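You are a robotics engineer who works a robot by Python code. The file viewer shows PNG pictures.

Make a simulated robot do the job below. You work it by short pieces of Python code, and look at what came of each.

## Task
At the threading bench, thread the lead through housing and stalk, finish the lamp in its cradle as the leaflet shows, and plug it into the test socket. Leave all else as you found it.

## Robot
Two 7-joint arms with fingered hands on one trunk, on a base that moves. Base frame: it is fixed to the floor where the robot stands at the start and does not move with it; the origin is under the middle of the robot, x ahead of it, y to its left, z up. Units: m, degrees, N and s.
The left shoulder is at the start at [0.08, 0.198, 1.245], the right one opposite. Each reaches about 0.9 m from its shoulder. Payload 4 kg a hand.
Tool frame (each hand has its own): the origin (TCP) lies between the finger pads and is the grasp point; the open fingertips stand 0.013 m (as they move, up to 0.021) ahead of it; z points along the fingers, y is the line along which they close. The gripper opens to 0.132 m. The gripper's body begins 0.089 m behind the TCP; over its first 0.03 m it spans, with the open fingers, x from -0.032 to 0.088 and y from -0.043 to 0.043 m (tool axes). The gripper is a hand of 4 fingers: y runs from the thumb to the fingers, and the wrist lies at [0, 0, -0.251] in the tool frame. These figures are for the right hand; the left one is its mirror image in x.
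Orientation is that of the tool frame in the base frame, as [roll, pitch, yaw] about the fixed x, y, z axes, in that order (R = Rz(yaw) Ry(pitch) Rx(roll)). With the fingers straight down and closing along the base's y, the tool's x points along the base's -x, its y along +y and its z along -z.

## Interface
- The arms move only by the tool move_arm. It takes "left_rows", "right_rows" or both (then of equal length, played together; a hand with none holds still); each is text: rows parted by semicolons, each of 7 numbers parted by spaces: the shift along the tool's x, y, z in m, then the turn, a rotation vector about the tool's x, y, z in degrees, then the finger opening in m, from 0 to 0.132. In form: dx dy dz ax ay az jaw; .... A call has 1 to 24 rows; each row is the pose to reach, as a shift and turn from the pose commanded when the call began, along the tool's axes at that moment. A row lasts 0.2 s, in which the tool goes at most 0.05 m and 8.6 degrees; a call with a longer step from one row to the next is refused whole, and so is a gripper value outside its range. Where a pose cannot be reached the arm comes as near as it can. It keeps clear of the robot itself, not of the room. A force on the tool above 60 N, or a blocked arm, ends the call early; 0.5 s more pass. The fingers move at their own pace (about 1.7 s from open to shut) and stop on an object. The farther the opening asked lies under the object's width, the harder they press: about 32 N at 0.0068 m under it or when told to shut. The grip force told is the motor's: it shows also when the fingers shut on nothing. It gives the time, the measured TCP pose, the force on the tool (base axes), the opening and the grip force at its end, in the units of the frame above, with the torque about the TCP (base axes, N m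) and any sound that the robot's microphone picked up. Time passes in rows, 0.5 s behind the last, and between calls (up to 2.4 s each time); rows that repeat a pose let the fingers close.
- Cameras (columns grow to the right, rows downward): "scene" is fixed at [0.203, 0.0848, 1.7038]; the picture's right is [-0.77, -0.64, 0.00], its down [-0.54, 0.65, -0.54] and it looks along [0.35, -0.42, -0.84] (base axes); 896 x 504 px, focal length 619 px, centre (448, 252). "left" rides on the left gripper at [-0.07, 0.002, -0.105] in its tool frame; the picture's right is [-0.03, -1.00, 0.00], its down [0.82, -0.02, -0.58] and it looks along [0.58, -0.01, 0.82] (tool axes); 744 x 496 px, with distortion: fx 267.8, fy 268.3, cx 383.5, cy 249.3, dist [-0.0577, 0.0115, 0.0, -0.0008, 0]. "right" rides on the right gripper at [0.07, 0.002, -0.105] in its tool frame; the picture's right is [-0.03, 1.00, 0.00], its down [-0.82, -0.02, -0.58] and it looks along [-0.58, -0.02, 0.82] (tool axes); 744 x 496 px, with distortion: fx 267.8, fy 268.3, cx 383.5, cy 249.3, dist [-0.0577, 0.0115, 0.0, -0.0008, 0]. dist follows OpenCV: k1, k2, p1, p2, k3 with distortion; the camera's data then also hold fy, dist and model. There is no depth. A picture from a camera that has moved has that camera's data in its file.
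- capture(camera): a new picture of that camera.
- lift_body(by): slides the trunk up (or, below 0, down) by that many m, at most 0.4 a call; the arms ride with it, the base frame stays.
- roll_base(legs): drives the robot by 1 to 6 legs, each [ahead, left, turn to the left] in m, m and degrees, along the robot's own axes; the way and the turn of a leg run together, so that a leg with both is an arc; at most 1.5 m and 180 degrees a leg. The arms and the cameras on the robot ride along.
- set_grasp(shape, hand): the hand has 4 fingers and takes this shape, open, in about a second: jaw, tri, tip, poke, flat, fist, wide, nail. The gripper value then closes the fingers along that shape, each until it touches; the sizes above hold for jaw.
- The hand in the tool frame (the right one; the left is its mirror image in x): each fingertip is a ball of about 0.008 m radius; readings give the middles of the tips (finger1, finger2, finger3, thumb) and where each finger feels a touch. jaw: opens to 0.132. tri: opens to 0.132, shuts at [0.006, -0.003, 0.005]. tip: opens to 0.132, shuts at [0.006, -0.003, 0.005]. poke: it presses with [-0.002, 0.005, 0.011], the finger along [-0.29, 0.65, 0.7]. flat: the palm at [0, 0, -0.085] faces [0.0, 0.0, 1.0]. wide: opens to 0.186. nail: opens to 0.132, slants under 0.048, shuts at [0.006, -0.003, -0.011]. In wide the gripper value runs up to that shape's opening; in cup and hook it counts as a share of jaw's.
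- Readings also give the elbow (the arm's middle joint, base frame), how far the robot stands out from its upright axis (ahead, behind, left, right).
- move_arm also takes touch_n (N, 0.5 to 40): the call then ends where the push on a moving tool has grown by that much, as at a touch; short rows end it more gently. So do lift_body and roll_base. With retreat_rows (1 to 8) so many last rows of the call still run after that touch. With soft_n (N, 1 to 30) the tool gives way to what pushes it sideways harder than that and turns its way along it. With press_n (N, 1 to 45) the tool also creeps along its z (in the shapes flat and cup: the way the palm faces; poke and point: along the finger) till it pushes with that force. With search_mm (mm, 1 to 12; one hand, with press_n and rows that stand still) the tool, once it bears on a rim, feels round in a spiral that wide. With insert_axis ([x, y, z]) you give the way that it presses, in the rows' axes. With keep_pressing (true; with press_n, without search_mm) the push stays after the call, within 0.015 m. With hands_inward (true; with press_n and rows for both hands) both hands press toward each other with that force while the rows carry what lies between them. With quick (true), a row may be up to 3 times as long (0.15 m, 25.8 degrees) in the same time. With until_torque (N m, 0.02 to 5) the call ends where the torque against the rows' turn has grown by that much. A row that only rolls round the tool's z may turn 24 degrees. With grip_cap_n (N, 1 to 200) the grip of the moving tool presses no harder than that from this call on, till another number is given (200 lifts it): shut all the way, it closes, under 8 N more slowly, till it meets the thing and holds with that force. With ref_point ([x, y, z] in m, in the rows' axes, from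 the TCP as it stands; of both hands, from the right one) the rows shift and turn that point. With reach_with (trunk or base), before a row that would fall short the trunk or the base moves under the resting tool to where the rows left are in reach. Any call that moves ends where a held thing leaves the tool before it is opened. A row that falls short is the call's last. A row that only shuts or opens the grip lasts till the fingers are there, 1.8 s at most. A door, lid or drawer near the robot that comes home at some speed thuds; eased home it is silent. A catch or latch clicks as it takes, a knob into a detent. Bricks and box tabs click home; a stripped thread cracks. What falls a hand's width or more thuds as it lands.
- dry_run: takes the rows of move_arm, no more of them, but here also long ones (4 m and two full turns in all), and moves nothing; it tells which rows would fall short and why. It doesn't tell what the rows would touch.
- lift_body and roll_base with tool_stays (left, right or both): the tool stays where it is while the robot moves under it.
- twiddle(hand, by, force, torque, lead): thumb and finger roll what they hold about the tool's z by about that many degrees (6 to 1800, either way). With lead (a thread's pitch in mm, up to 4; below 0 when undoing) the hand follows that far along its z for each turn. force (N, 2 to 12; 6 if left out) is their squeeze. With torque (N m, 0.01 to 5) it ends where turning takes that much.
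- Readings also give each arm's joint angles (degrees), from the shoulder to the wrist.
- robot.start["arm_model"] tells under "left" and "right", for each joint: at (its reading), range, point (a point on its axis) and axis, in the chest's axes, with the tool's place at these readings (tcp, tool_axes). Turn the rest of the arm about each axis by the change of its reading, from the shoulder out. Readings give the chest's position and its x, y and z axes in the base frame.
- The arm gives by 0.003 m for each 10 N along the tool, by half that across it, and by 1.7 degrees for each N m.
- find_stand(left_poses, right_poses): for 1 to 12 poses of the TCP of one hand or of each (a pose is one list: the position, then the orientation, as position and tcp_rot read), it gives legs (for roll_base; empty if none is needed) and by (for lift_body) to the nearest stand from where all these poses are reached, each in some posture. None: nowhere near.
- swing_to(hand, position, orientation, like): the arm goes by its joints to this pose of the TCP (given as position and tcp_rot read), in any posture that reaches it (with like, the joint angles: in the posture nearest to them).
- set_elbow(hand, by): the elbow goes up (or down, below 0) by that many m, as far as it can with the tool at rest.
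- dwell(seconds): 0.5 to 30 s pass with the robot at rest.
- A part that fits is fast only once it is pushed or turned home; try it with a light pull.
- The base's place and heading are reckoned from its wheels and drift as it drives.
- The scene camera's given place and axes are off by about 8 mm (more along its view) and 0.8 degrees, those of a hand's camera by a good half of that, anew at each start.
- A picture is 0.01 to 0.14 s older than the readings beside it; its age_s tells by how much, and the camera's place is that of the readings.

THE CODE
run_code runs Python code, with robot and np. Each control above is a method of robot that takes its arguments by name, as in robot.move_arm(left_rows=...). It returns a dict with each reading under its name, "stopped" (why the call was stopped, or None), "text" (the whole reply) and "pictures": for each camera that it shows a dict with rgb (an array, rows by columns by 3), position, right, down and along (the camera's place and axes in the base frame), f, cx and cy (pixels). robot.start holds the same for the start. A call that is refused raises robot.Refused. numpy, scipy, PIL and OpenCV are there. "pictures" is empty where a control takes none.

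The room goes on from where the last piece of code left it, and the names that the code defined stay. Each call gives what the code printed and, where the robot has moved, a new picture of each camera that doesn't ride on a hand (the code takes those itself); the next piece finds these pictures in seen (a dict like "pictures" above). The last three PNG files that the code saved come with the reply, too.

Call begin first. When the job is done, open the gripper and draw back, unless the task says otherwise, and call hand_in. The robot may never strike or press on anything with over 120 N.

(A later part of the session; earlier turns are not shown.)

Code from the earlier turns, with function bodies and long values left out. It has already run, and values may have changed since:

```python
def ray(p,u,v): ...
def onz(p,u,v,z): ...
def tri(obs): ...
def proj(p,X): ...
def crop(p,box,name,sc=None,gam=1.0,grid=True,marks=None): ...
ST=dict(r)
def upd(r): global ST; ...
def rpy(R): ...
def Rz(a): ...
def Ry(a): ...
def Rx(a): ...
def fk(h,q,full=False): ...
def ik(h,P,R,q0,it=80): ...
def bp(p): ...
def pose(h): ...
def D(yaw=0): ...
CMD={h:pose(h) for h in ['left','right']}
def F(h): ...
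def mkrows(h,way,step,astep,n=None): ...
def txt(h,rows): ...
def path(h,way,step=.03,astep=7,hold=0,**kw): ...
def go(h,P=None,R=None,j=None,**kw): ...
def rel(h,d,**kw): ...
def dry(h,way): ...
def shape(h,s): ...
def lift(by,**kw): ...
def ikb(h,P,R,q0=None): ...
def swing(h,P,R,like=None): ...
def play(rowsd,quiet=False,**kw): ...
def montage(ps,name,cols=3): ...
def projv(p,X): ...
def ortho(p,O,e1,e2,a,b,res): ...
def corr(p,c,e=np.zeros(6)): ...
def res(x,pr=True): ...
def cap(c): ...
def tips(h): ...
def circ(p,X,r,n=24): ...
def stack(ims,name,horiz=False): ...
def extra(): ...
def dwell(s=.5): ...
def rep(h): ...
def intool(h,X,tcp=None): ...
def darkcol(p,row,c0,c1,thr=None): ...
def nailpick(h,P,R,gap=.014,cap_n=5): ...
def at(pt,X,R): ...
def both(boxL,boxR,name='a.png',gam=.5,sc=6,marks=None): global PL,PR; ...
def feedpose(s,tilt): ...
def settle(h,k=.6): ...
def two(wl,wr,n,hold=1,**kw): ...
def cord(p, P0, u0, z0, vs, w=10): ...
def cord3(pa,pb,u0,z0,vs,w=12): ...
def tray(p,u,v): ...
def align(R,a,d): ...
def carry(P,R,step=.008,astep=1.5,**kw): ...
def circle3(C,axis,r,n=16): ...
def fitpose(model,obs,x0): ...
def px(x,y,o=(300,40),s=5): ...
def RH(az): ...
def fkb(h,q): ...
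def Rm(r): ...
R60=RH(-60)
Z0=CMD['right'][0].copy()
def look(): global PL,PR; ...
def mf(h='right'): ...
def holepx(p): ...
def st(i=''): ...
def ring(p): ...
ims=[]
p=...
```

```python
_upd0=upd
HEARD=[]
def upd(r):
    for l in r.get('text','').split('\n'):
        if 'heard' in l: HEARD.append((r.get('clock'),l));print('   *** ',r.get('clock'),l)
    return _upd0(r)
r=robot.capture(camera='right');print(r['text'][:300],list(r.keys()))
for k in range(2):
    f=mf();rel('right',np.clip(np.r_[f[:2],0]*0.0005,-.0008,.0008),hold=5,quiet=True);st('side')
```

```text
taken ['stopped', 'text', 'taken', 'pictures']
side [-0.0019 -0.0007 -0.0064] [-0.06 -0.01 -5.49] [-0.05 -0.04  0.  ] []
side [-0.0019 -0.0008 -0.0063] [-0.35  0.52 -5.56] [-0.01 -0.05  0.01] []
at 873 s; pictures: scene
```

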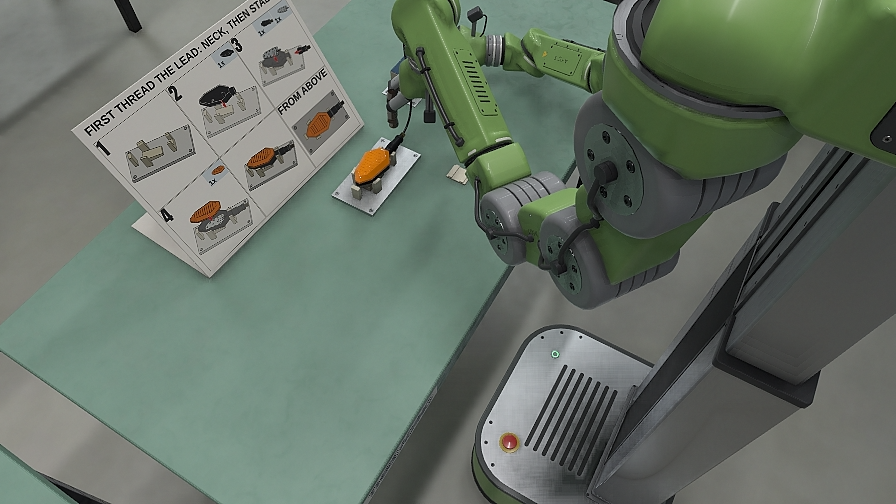

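```python
ims=[crop(cap('right'),(372,235,412,330),None,sc=6,gam=.6)]
for i in range(14):
    r=rel('right',(0,0,-0.0013),step=.00065,hold=4,touch_n=8,quiet=True);st(i)
    if i%3==2: ims.append(crop(cap('right'),(372,235,412,330),None,sc=6,gam=.6))
    if r['stopped'] or mf()[2]>10 or 'heard' in ST['text'] or (pose('right')[0]-Z0)[2]<-0.020: break
ims.append(crop(cap('right'),(372,235,412,330),None,sc=6,gam=.6))
stack(ims,'a.png',True)
```

```text
0 [-0.0022 -0.0006 -0.0063] [-0.32 -0.94 -0.37] [-0.09 -0.07 -0.01] []
1 [-0.0023 -0.0015 -0.0091] [-0.94 -0.4   5.96] [-0.02 -0.01  0.01] []
2 [-0.0016 -0.0031 -0.0106] [-0.04 -1.19  5.36] [-0.09 -0.    0.02] []
3 [-0.0016 -0.0031 -0.0107] [ 0.04 -1.3   5.08] [-0.12 -0.04  0.01] []
4 [-0.0018 -0.0031 -0.011 ] [-0.35  0.43  5.59] [-0.05 -0.04  0.01] []
5 [-0.0012 -0.0013 -0.0125] [-0.84 -0.96  5.7 ] [-0.1   0.02  0.  ] []
6 [-0.002  -0.0019 -0.014 ] [ 0.1  -1.17  5.63] [-0.08 -0.01  0.01] []
7 [-0.0013 -0.0023 -0.0167] [-0.49 -0.76  5.81] [-0.08 -0.01  0.02] []
8 [-0.0011 -0.0025 -0.017 ] [-1.67 -0.39  5.65] [-0.07  0.02  0.  ] []
9 [-0.0011 -0.0018 -0.0168] [-2.06  0.71  7.75] [-0.03  0.02 -0.02] []
OFF right [0.0002 0.0002 0.0057]
10 [-0.0012 -0.002  -0.0169] [-1.9   1.97  9.53] [ 0.01  0.07 -0.01] []
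OFF right [ 0.0003 -0.0005  0.0069]
11 [-0.0011 -0.0027 -0.017 ] [-2.38  1.25 13.37] [-0.    0.09  0.  ] []
at 890 s; pictures: scene, a.png
```

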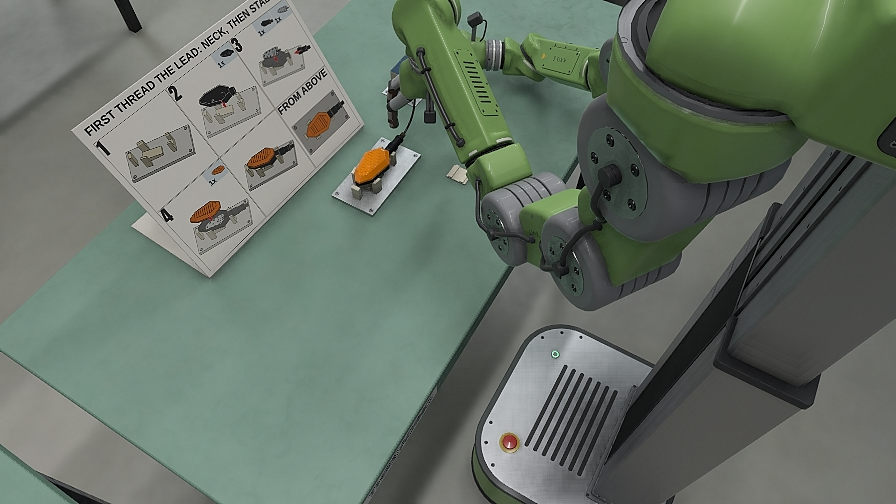

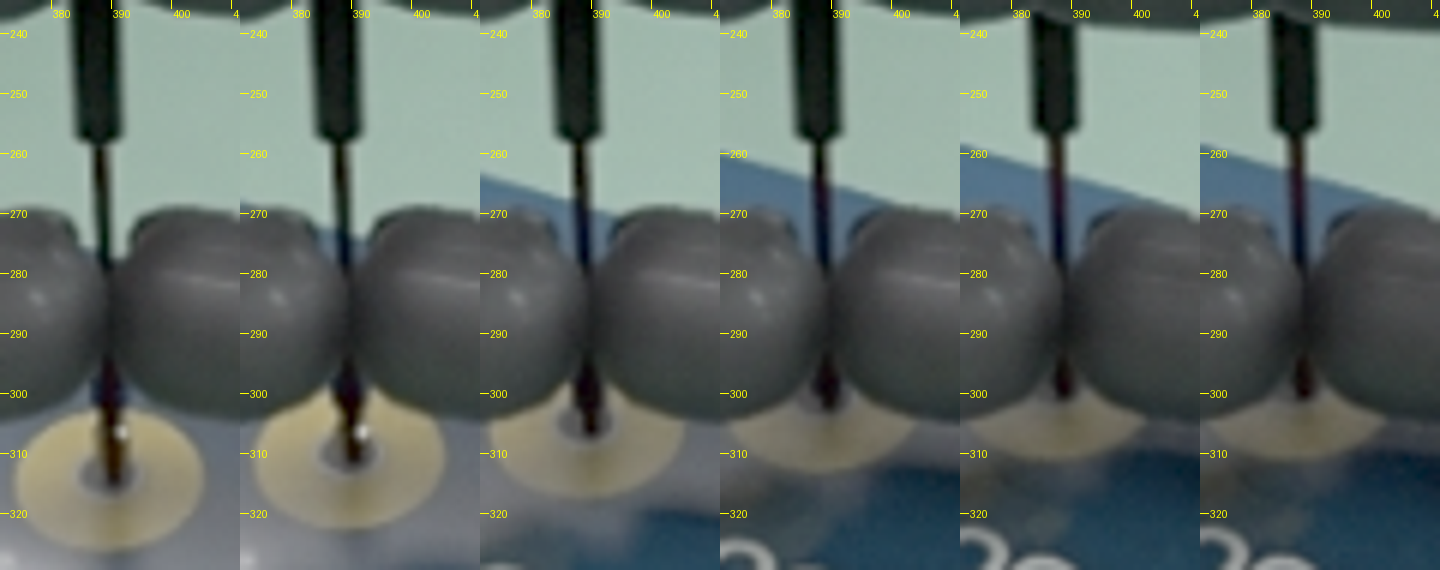

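```python
for i in range(6):
    rel('right',(0,0,0.001),step=.0005,hold=3,quiet=True);st(i)
    if mf()[2]<4.5: break
ims=[crop(cap('right'),(365,225,415,330),None,sc=7,gam=.6)]
go('right',j=.004,hold=2,quiet=True)
go('right',j=.010,hold=3);st('open')
ims.append(crop(cap('right'),(365,225,415,330),None,sc=7,gam=.6))
rel('right',(0,0,0.008),step=.002,j=.02,hold=3,touch_n=3);st('up')
PR=cap('right');ims.append(crop(PR,(365,225,415,330),None,sc=7,gam=.6))
stack(ims,'a.png',True)
crop(PR,(0,0,744,496),'r.png',sc=2,gam=.7)
```

```text
OFF right [ 0.0003 -0.0007  0.0059]
0 [-0.001  -0.0029 -0.017 ] [-2.63  2.15 12.45] [0.03 0.07 0.01] []
1 [-0.0012 -0.0028 -0.017 ] [-1.14  0.53  9.6 ] [0.   0.06 0.03] []
2 [-0.001  -0.0028 -0.017 ] [-2.66  0.7   8.1 ] [0.01 0.04 0.02] []
3 [-0.0013 -0.0027 -0.0169] [-0.85 -0.23  4.12] [-0.02 -0.02  0.03] []
right P [ 0.7673 -0.7736  0.8828] z [0.866 0.499 0.045] y [ 0.5   -0.865 -0.036] F [0.1 0.4 0.3] T [ 0.02 -0.    0.02] gap 0.009 gf 0.1 q [31, 13, 8, 41, 129, -78, -8]
open [-0.0008 -0.0028 -0.0171] [ 0.06  0.14 -0.18] [ 0.02 -0.    0.02] []
right P [ 0.7672 -0.7732  0.8884] z [0.866 0.499 0.045] y [ 0.5   -0.865 -0.036] F [ 0.6  0.6 -0.7] T [ 0.03  0.02 -0.03] gap 0.0181 gf 0.0 q [31, 12, 9, 43, 128, -77, -7]
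up [-0.0009 -0.0023 -0.0115] [ 0.02  0.61 -0.02] [ 0.03  0.02 -0.03] []
at 900 s; pictures: scene, a.png, r.png
```

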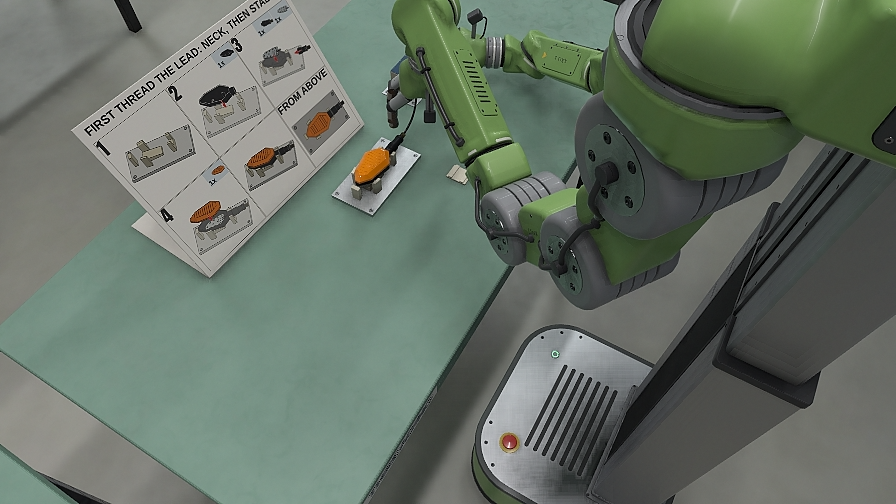

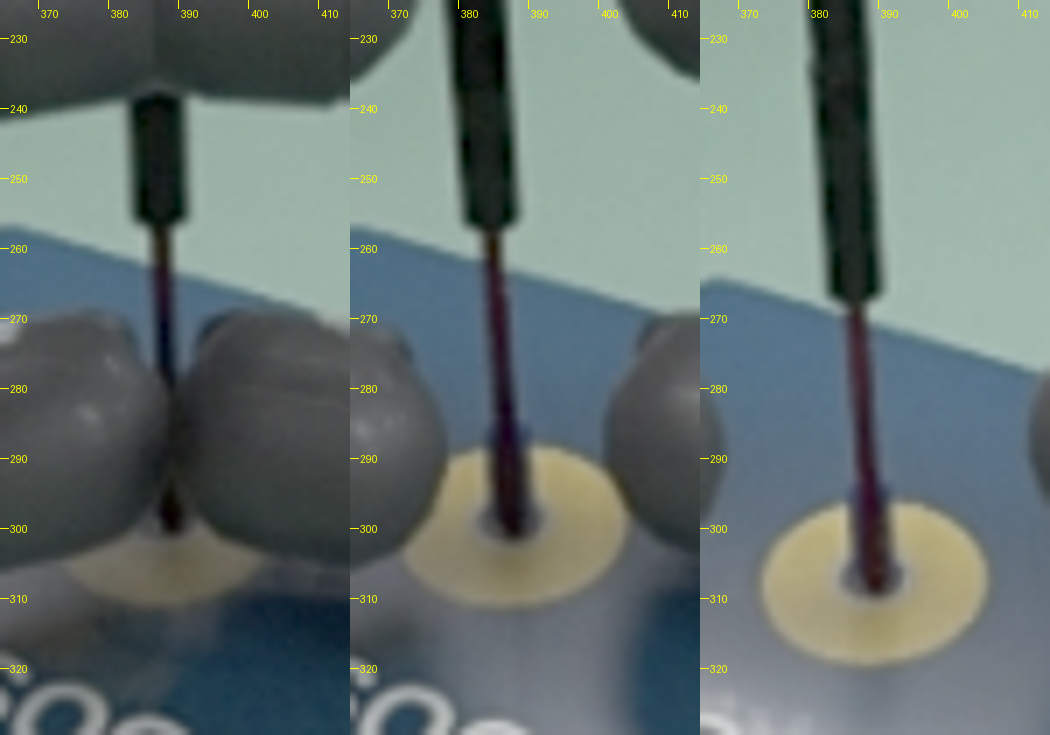

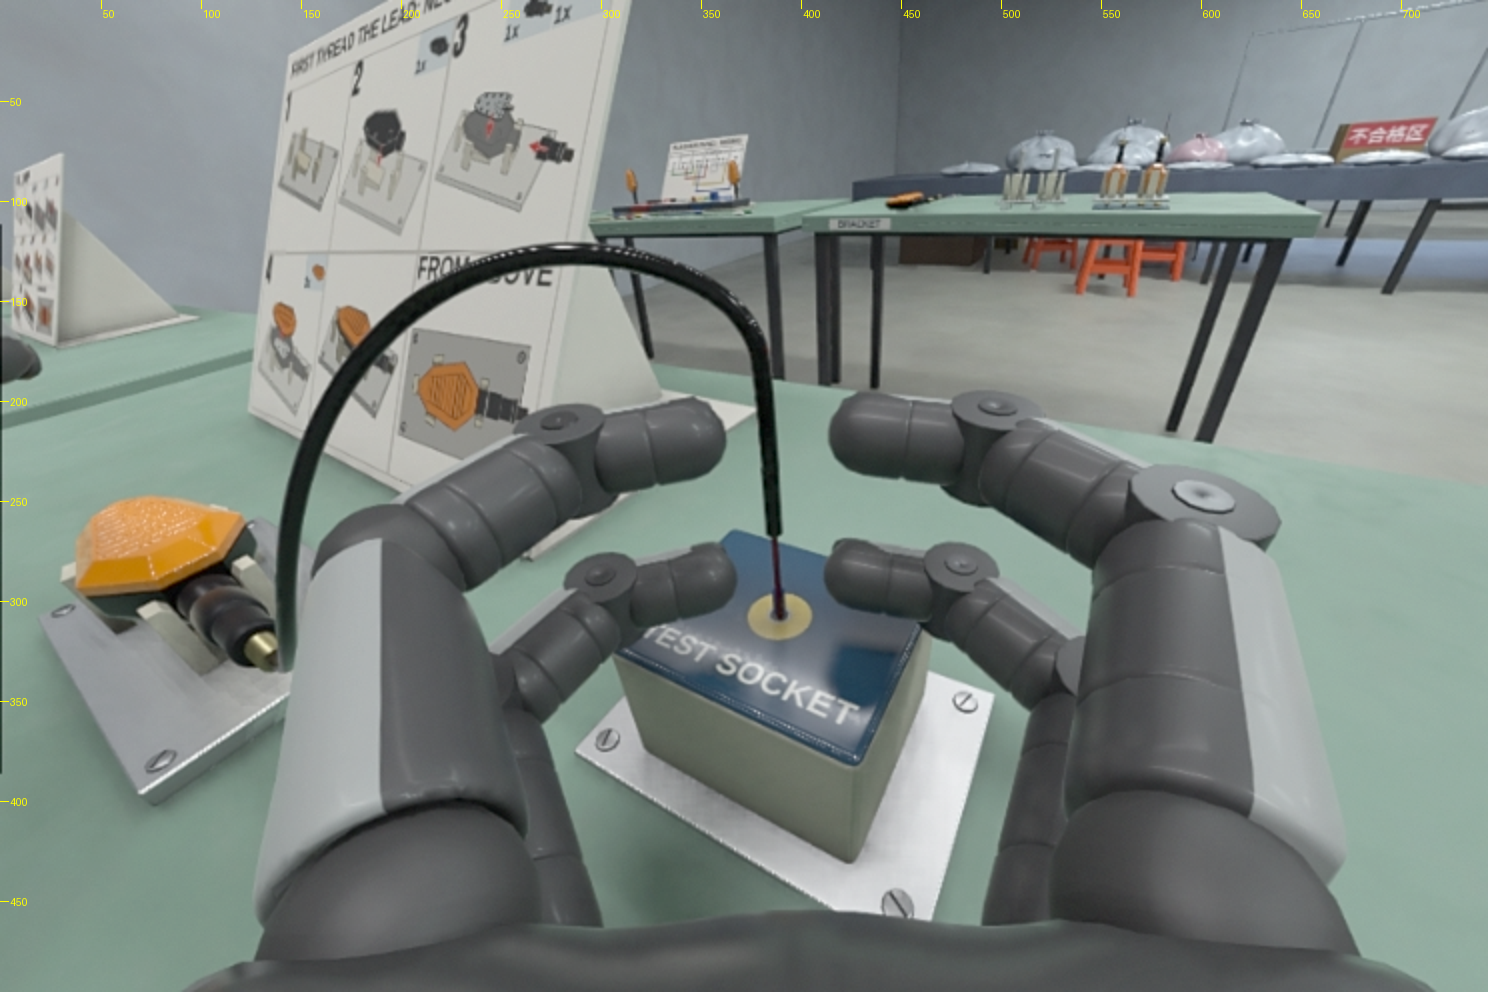

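```python
settle('right',1)
P0,R0=CMD['right'];zt=R0[:,2]*[1,1,0]
go('right',P0-0.04*zt+[0,0,.006],j=.02,step=.005,hold=1,touch_n=3)
PR=cap('right');crop(PR,(0,0,744,496),'r.png',sc=2,gam=.7)
go('right',P0-0.04*zt+np.array([0.02,-0.07,.09]),R60,step=.012,hold=1,touch_n=3)
go('right',j=.10,hold=5)
PL=cap('left');crop(PL,(0,0,744,496),'l.png',sc=2,gam=.7)
```

```text
right P [ 0.7324 -0.7936  0.8954] z [0.866 0.499 0.045] y [ 0.5   -0.865 -0.036] F [-0.2  0.1  0.6] T [-0.03  0.04  0.  ] gap 0.0181 gf 0.1 q [36, 5, 12, 50, 126, -82, 0]
right P [ 0.7514 -0.8628  0.9783] z [ 0.866  0.5   -0.   ] y [ 0.5   -0.866  0.002] F [-0.1  0.1  0. ] T [ 0.03 -0.01  0.01] gap 0.0181 gf 0.1 q [43, 7, 21, 55, 118, -86, 17]
right P [ 0.7515 -0.8627  0.9782] z [0.866 0.5   0.   ] y [ 0.5   -0.866  0.   ] F [-0.  -0.2  0.3] T [ 0.01 -0.01  0.  ] gap 0.0979 gf 0.0 q [43, 7, 21, 55, 118, -86, 17]
at 910 s; pictures: scene, r.png, l.png
```

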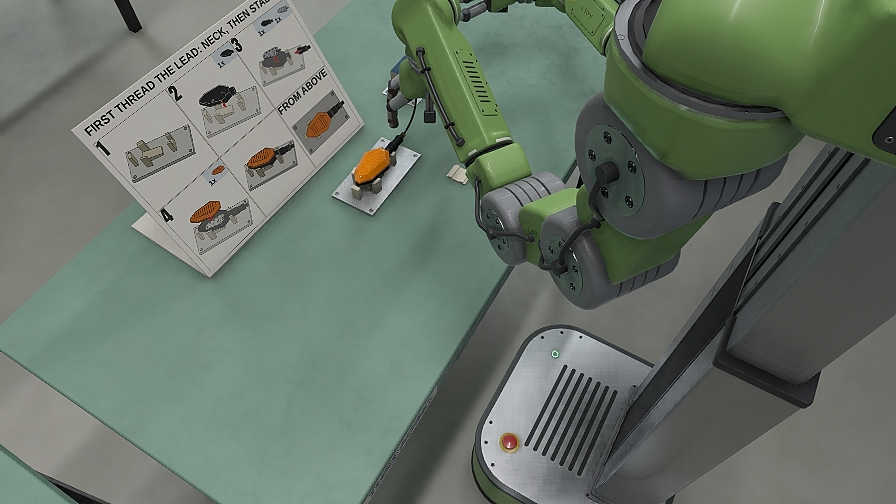

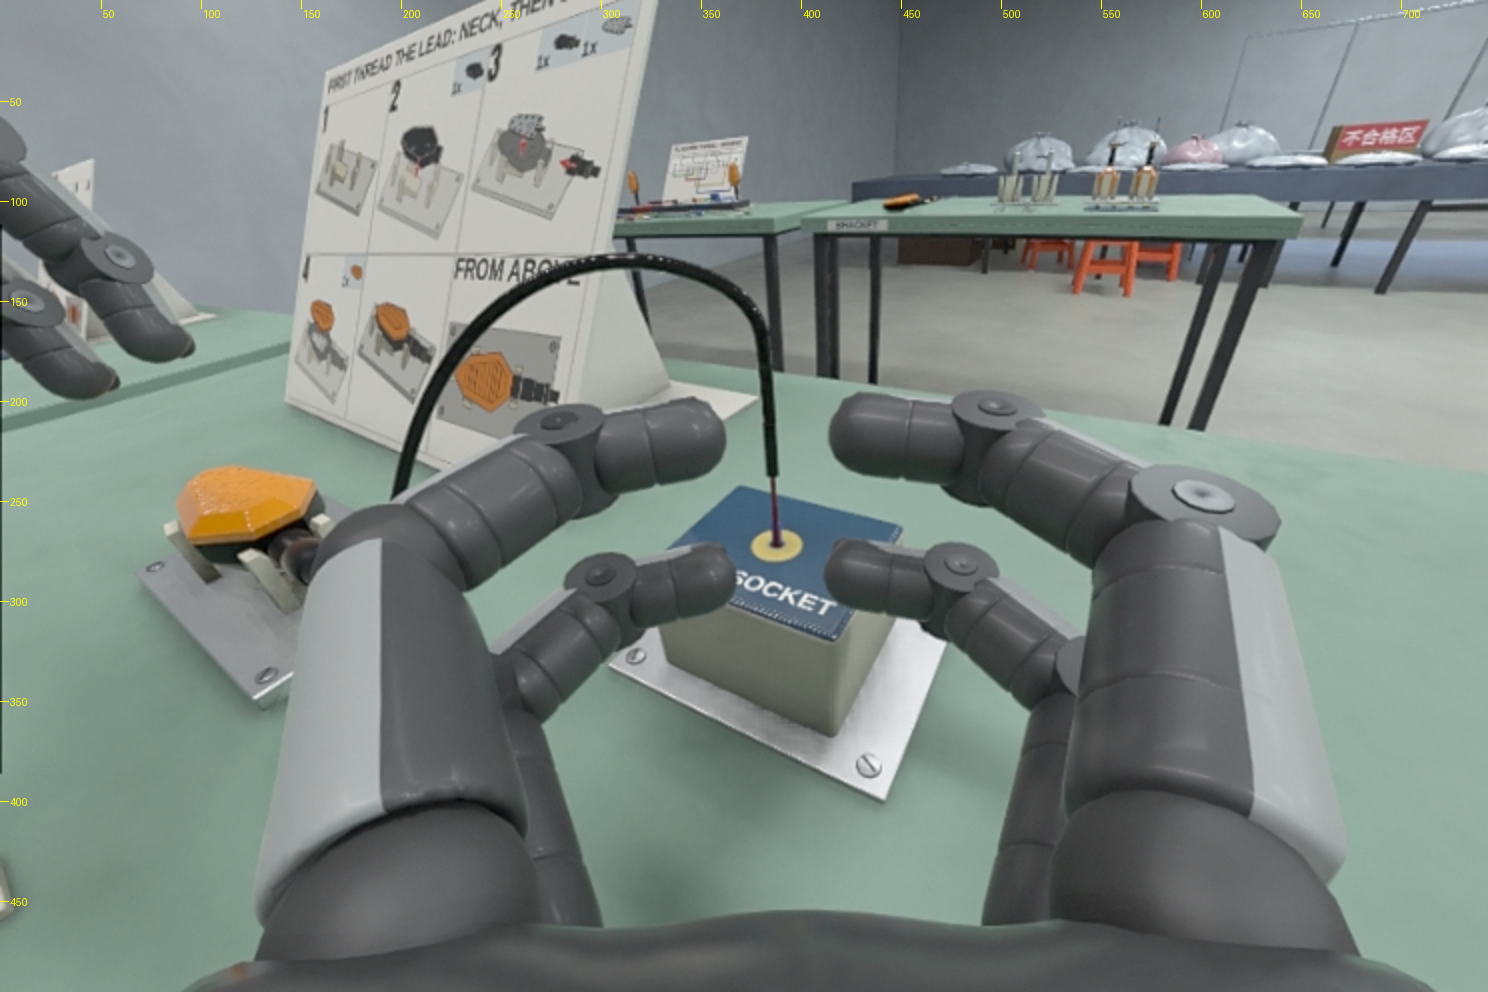

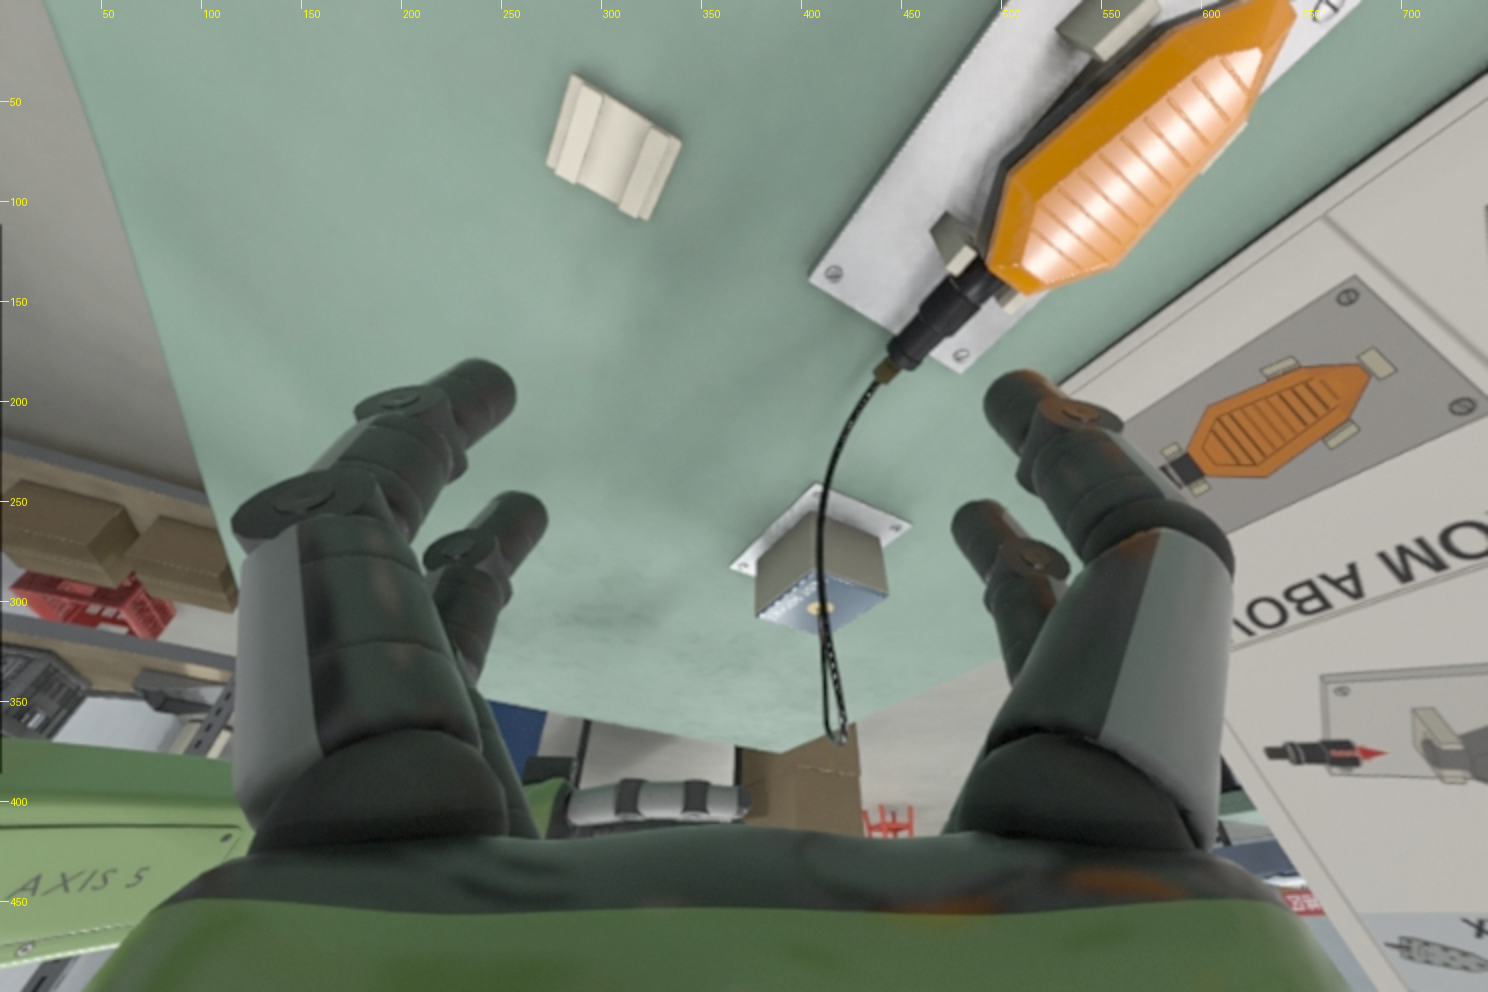

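```python
Rv=Ry(-12)@D(175)
path('left',[((0.60,-0.54,0.94),Rz(55)@D(90),.11),((0.625,-0.53,0.875),Rv,.11)],step=.012,astep=6,hold=2,touch_n=4)
PL=cap('left');crop(PL,(0,0,744,496),'l.png',sc=2,gam=.7)
u,v=proj(PL,(0.69,-0.54,0.835))
crop(PL,(u-115,v-60,u+115,v+60),'a.png',sc=6,gam=.5)
```

```text
left P [ 0.6262 -0.5291  0.8747] z [ 0.21  -0.004 -0.978] y [-0.089 -0.996 -0.015] F [ 0.5 -0.1 -0.1] T [-0.   -0.01  0.01] gap 0.1089 gf 0.0 q [-32, 4, 21, 84, 131, 123, 73]
at 916 s; pictures: scene, l.png, a.png
```

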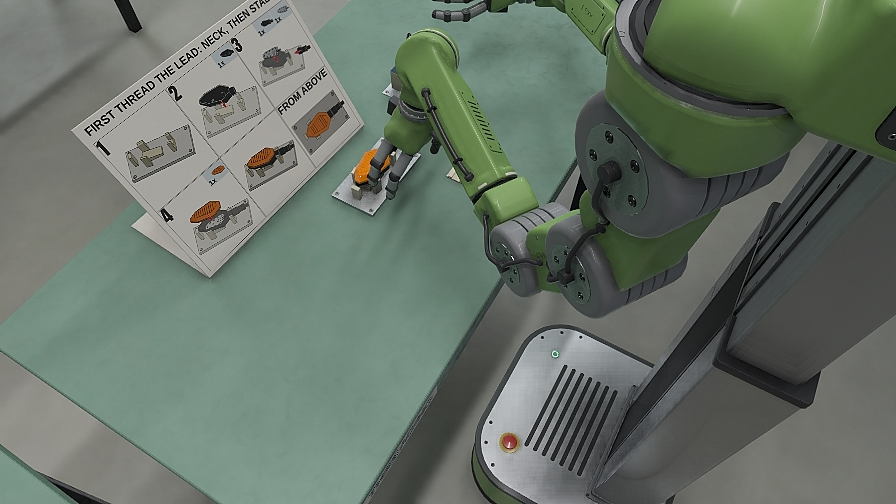

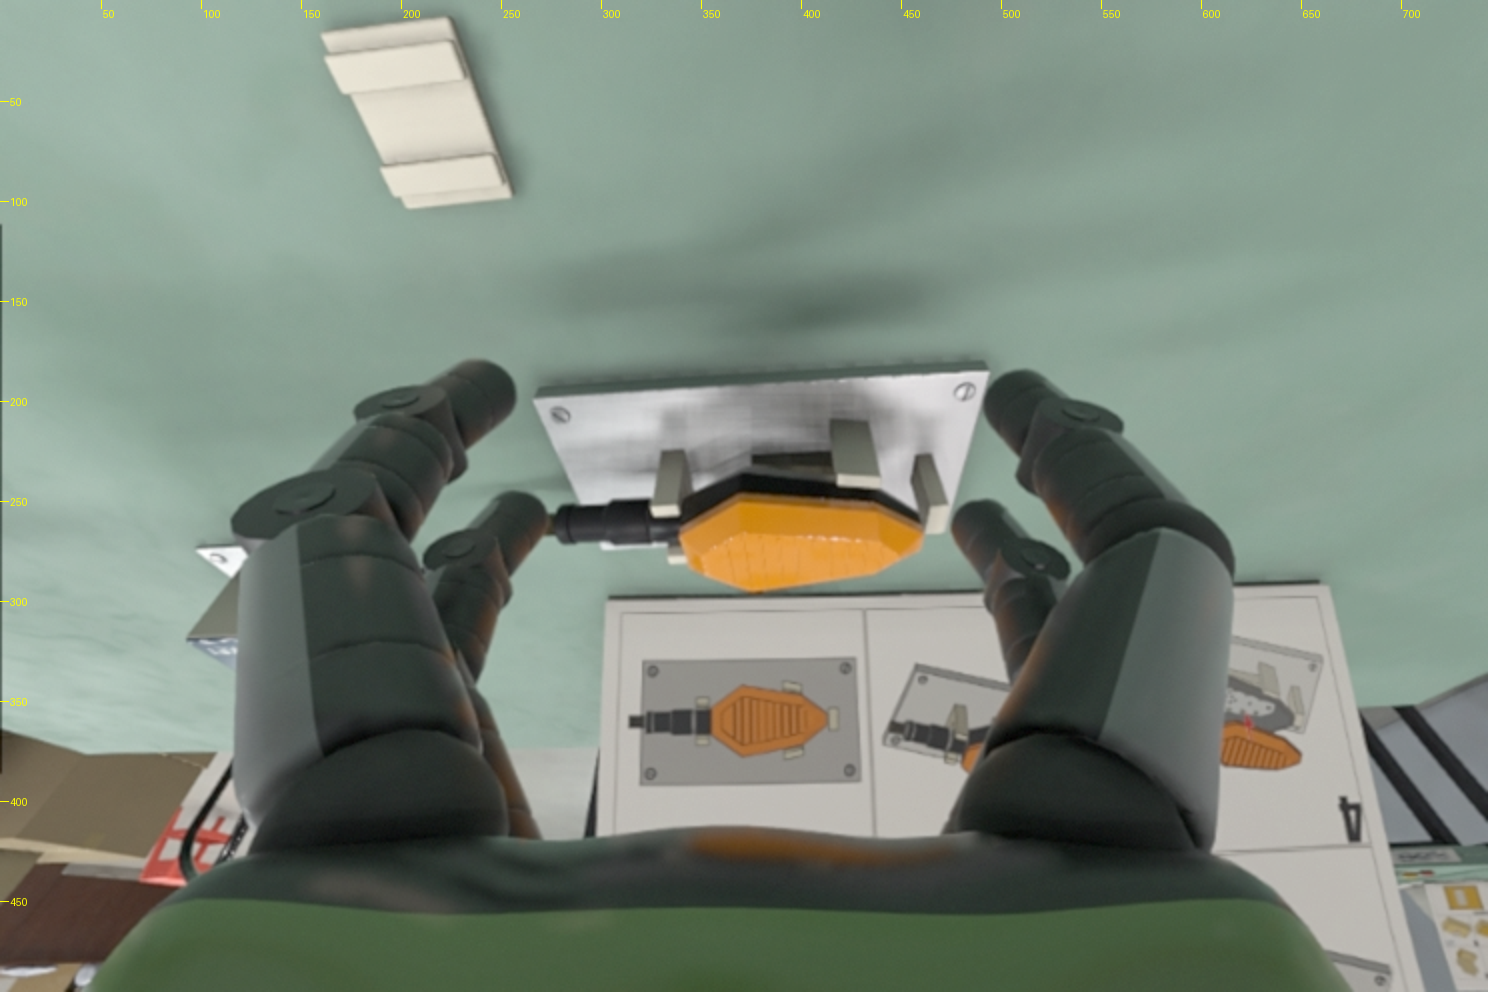

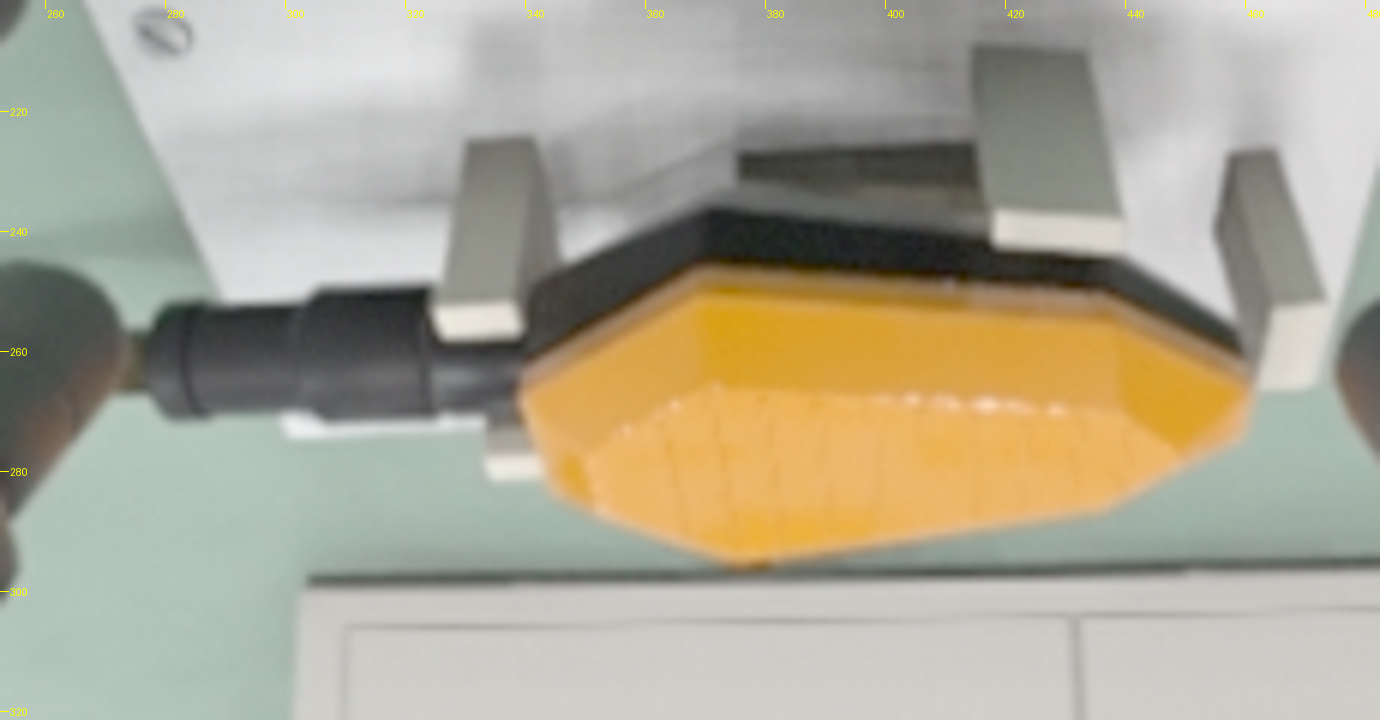

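```python
path('left',[((0.60,-0.52,0.96),Rz(55)@D(90),.11),((0.55,-0.36,1.0),D(100),.11)],step=.015,astep=6,hold=2,touch_n=4)
PL=cap('left');PR=cap('right');S=cap('scene')
crop(S,(320,0,520,230),'a.png',sc=5,gam=.8)
crop(PR,(0,100,400,400),'r.png',sc=3,gam=.7)
```

```text
left P [ 0.5503 -0.359   0.9999] z [ 0.001 -0.003 -1.   ] y [-0.985 -0.17  -0.   ] F [0.  0.7 0.4] T [-0.02 -0.03  0.  ] gap 0.1089 gf 0.0 q [-9, -40, 90, 66, 114, 156, -48]
at 927 s; pictures: scene, a.png, r.png
```

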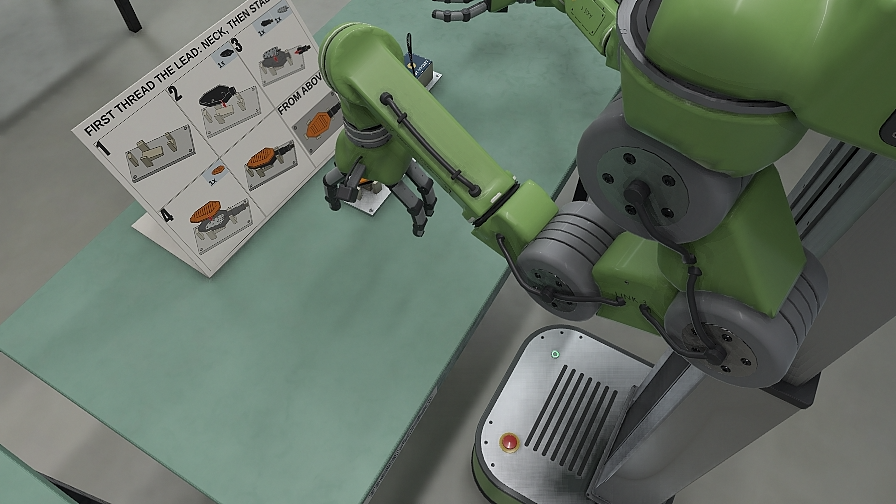

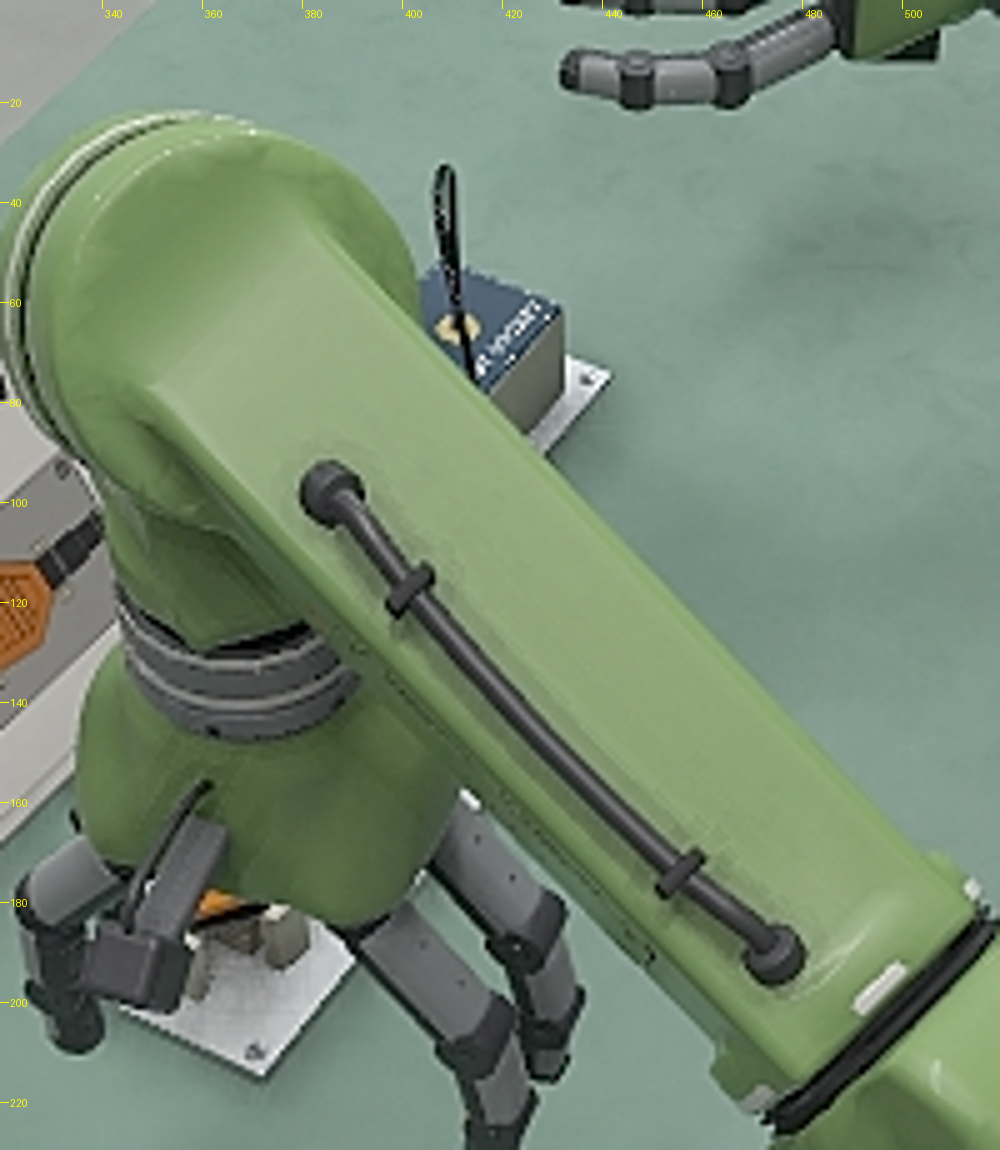

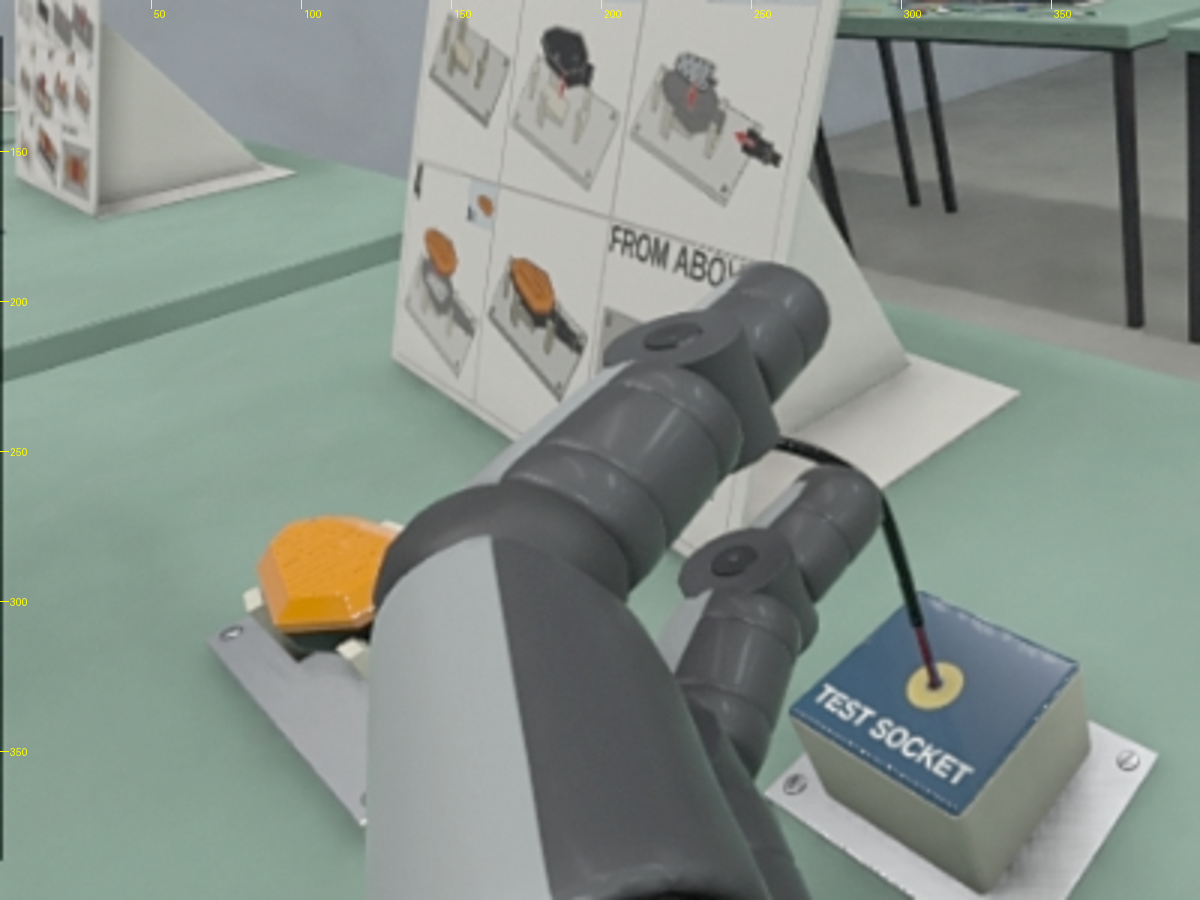

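```python
go('left',(0.60,-0.10,0.96),D(80),step=.03,hold=1,touch_n=5)
dry('right',[((0.68,-0.78,1.02),R60,.13)])
path('right',[((0.74,-0.85,1.02),R60,.13),((0.68,-0.77,1.02),R60,.13)],step=.015,hold=3,touch_n=4)
PR=cap('right');S=cap('scene')
crop(S,(320,0,520,230),'a.png',sc=5,gam=.8)
crop(PR,(230,200,530,420),'r.png',sc=5,gam=.7)
```

```text
left P [ 0.6011 -0.1004  0.9581] z [-0.003 -0.005 -1.   ] y [-0.984  0.177  0.002] F [ 1.   0.2 -0.1] T [-0.01 -0.01  0.02] gap 0.1089 gf 0.1 q [28, -13, 77, 42, 129, 136, -90]
every row is in reach
right fingertips at the last pose, as now bent (base frame): [[0.846, -0.692, 1.039], [0.846, -0.692, 1.003], [0.771, -0.603, 1.003], [0.771, -0.603, 1.039]]
right P [ 0.68   -0.7701  1.0198] z [0.865 0.502 0.   ] y [ 0.502 -0.865  0.002] F [-0.1 -0.3 -0.2] T [0.   0.01 0.01] gap 0.1293 gf 0.1 q [39, -18, 24, 87, 112, -82, 27]
at 946 s; pictures: scene, a.png, r.png
```

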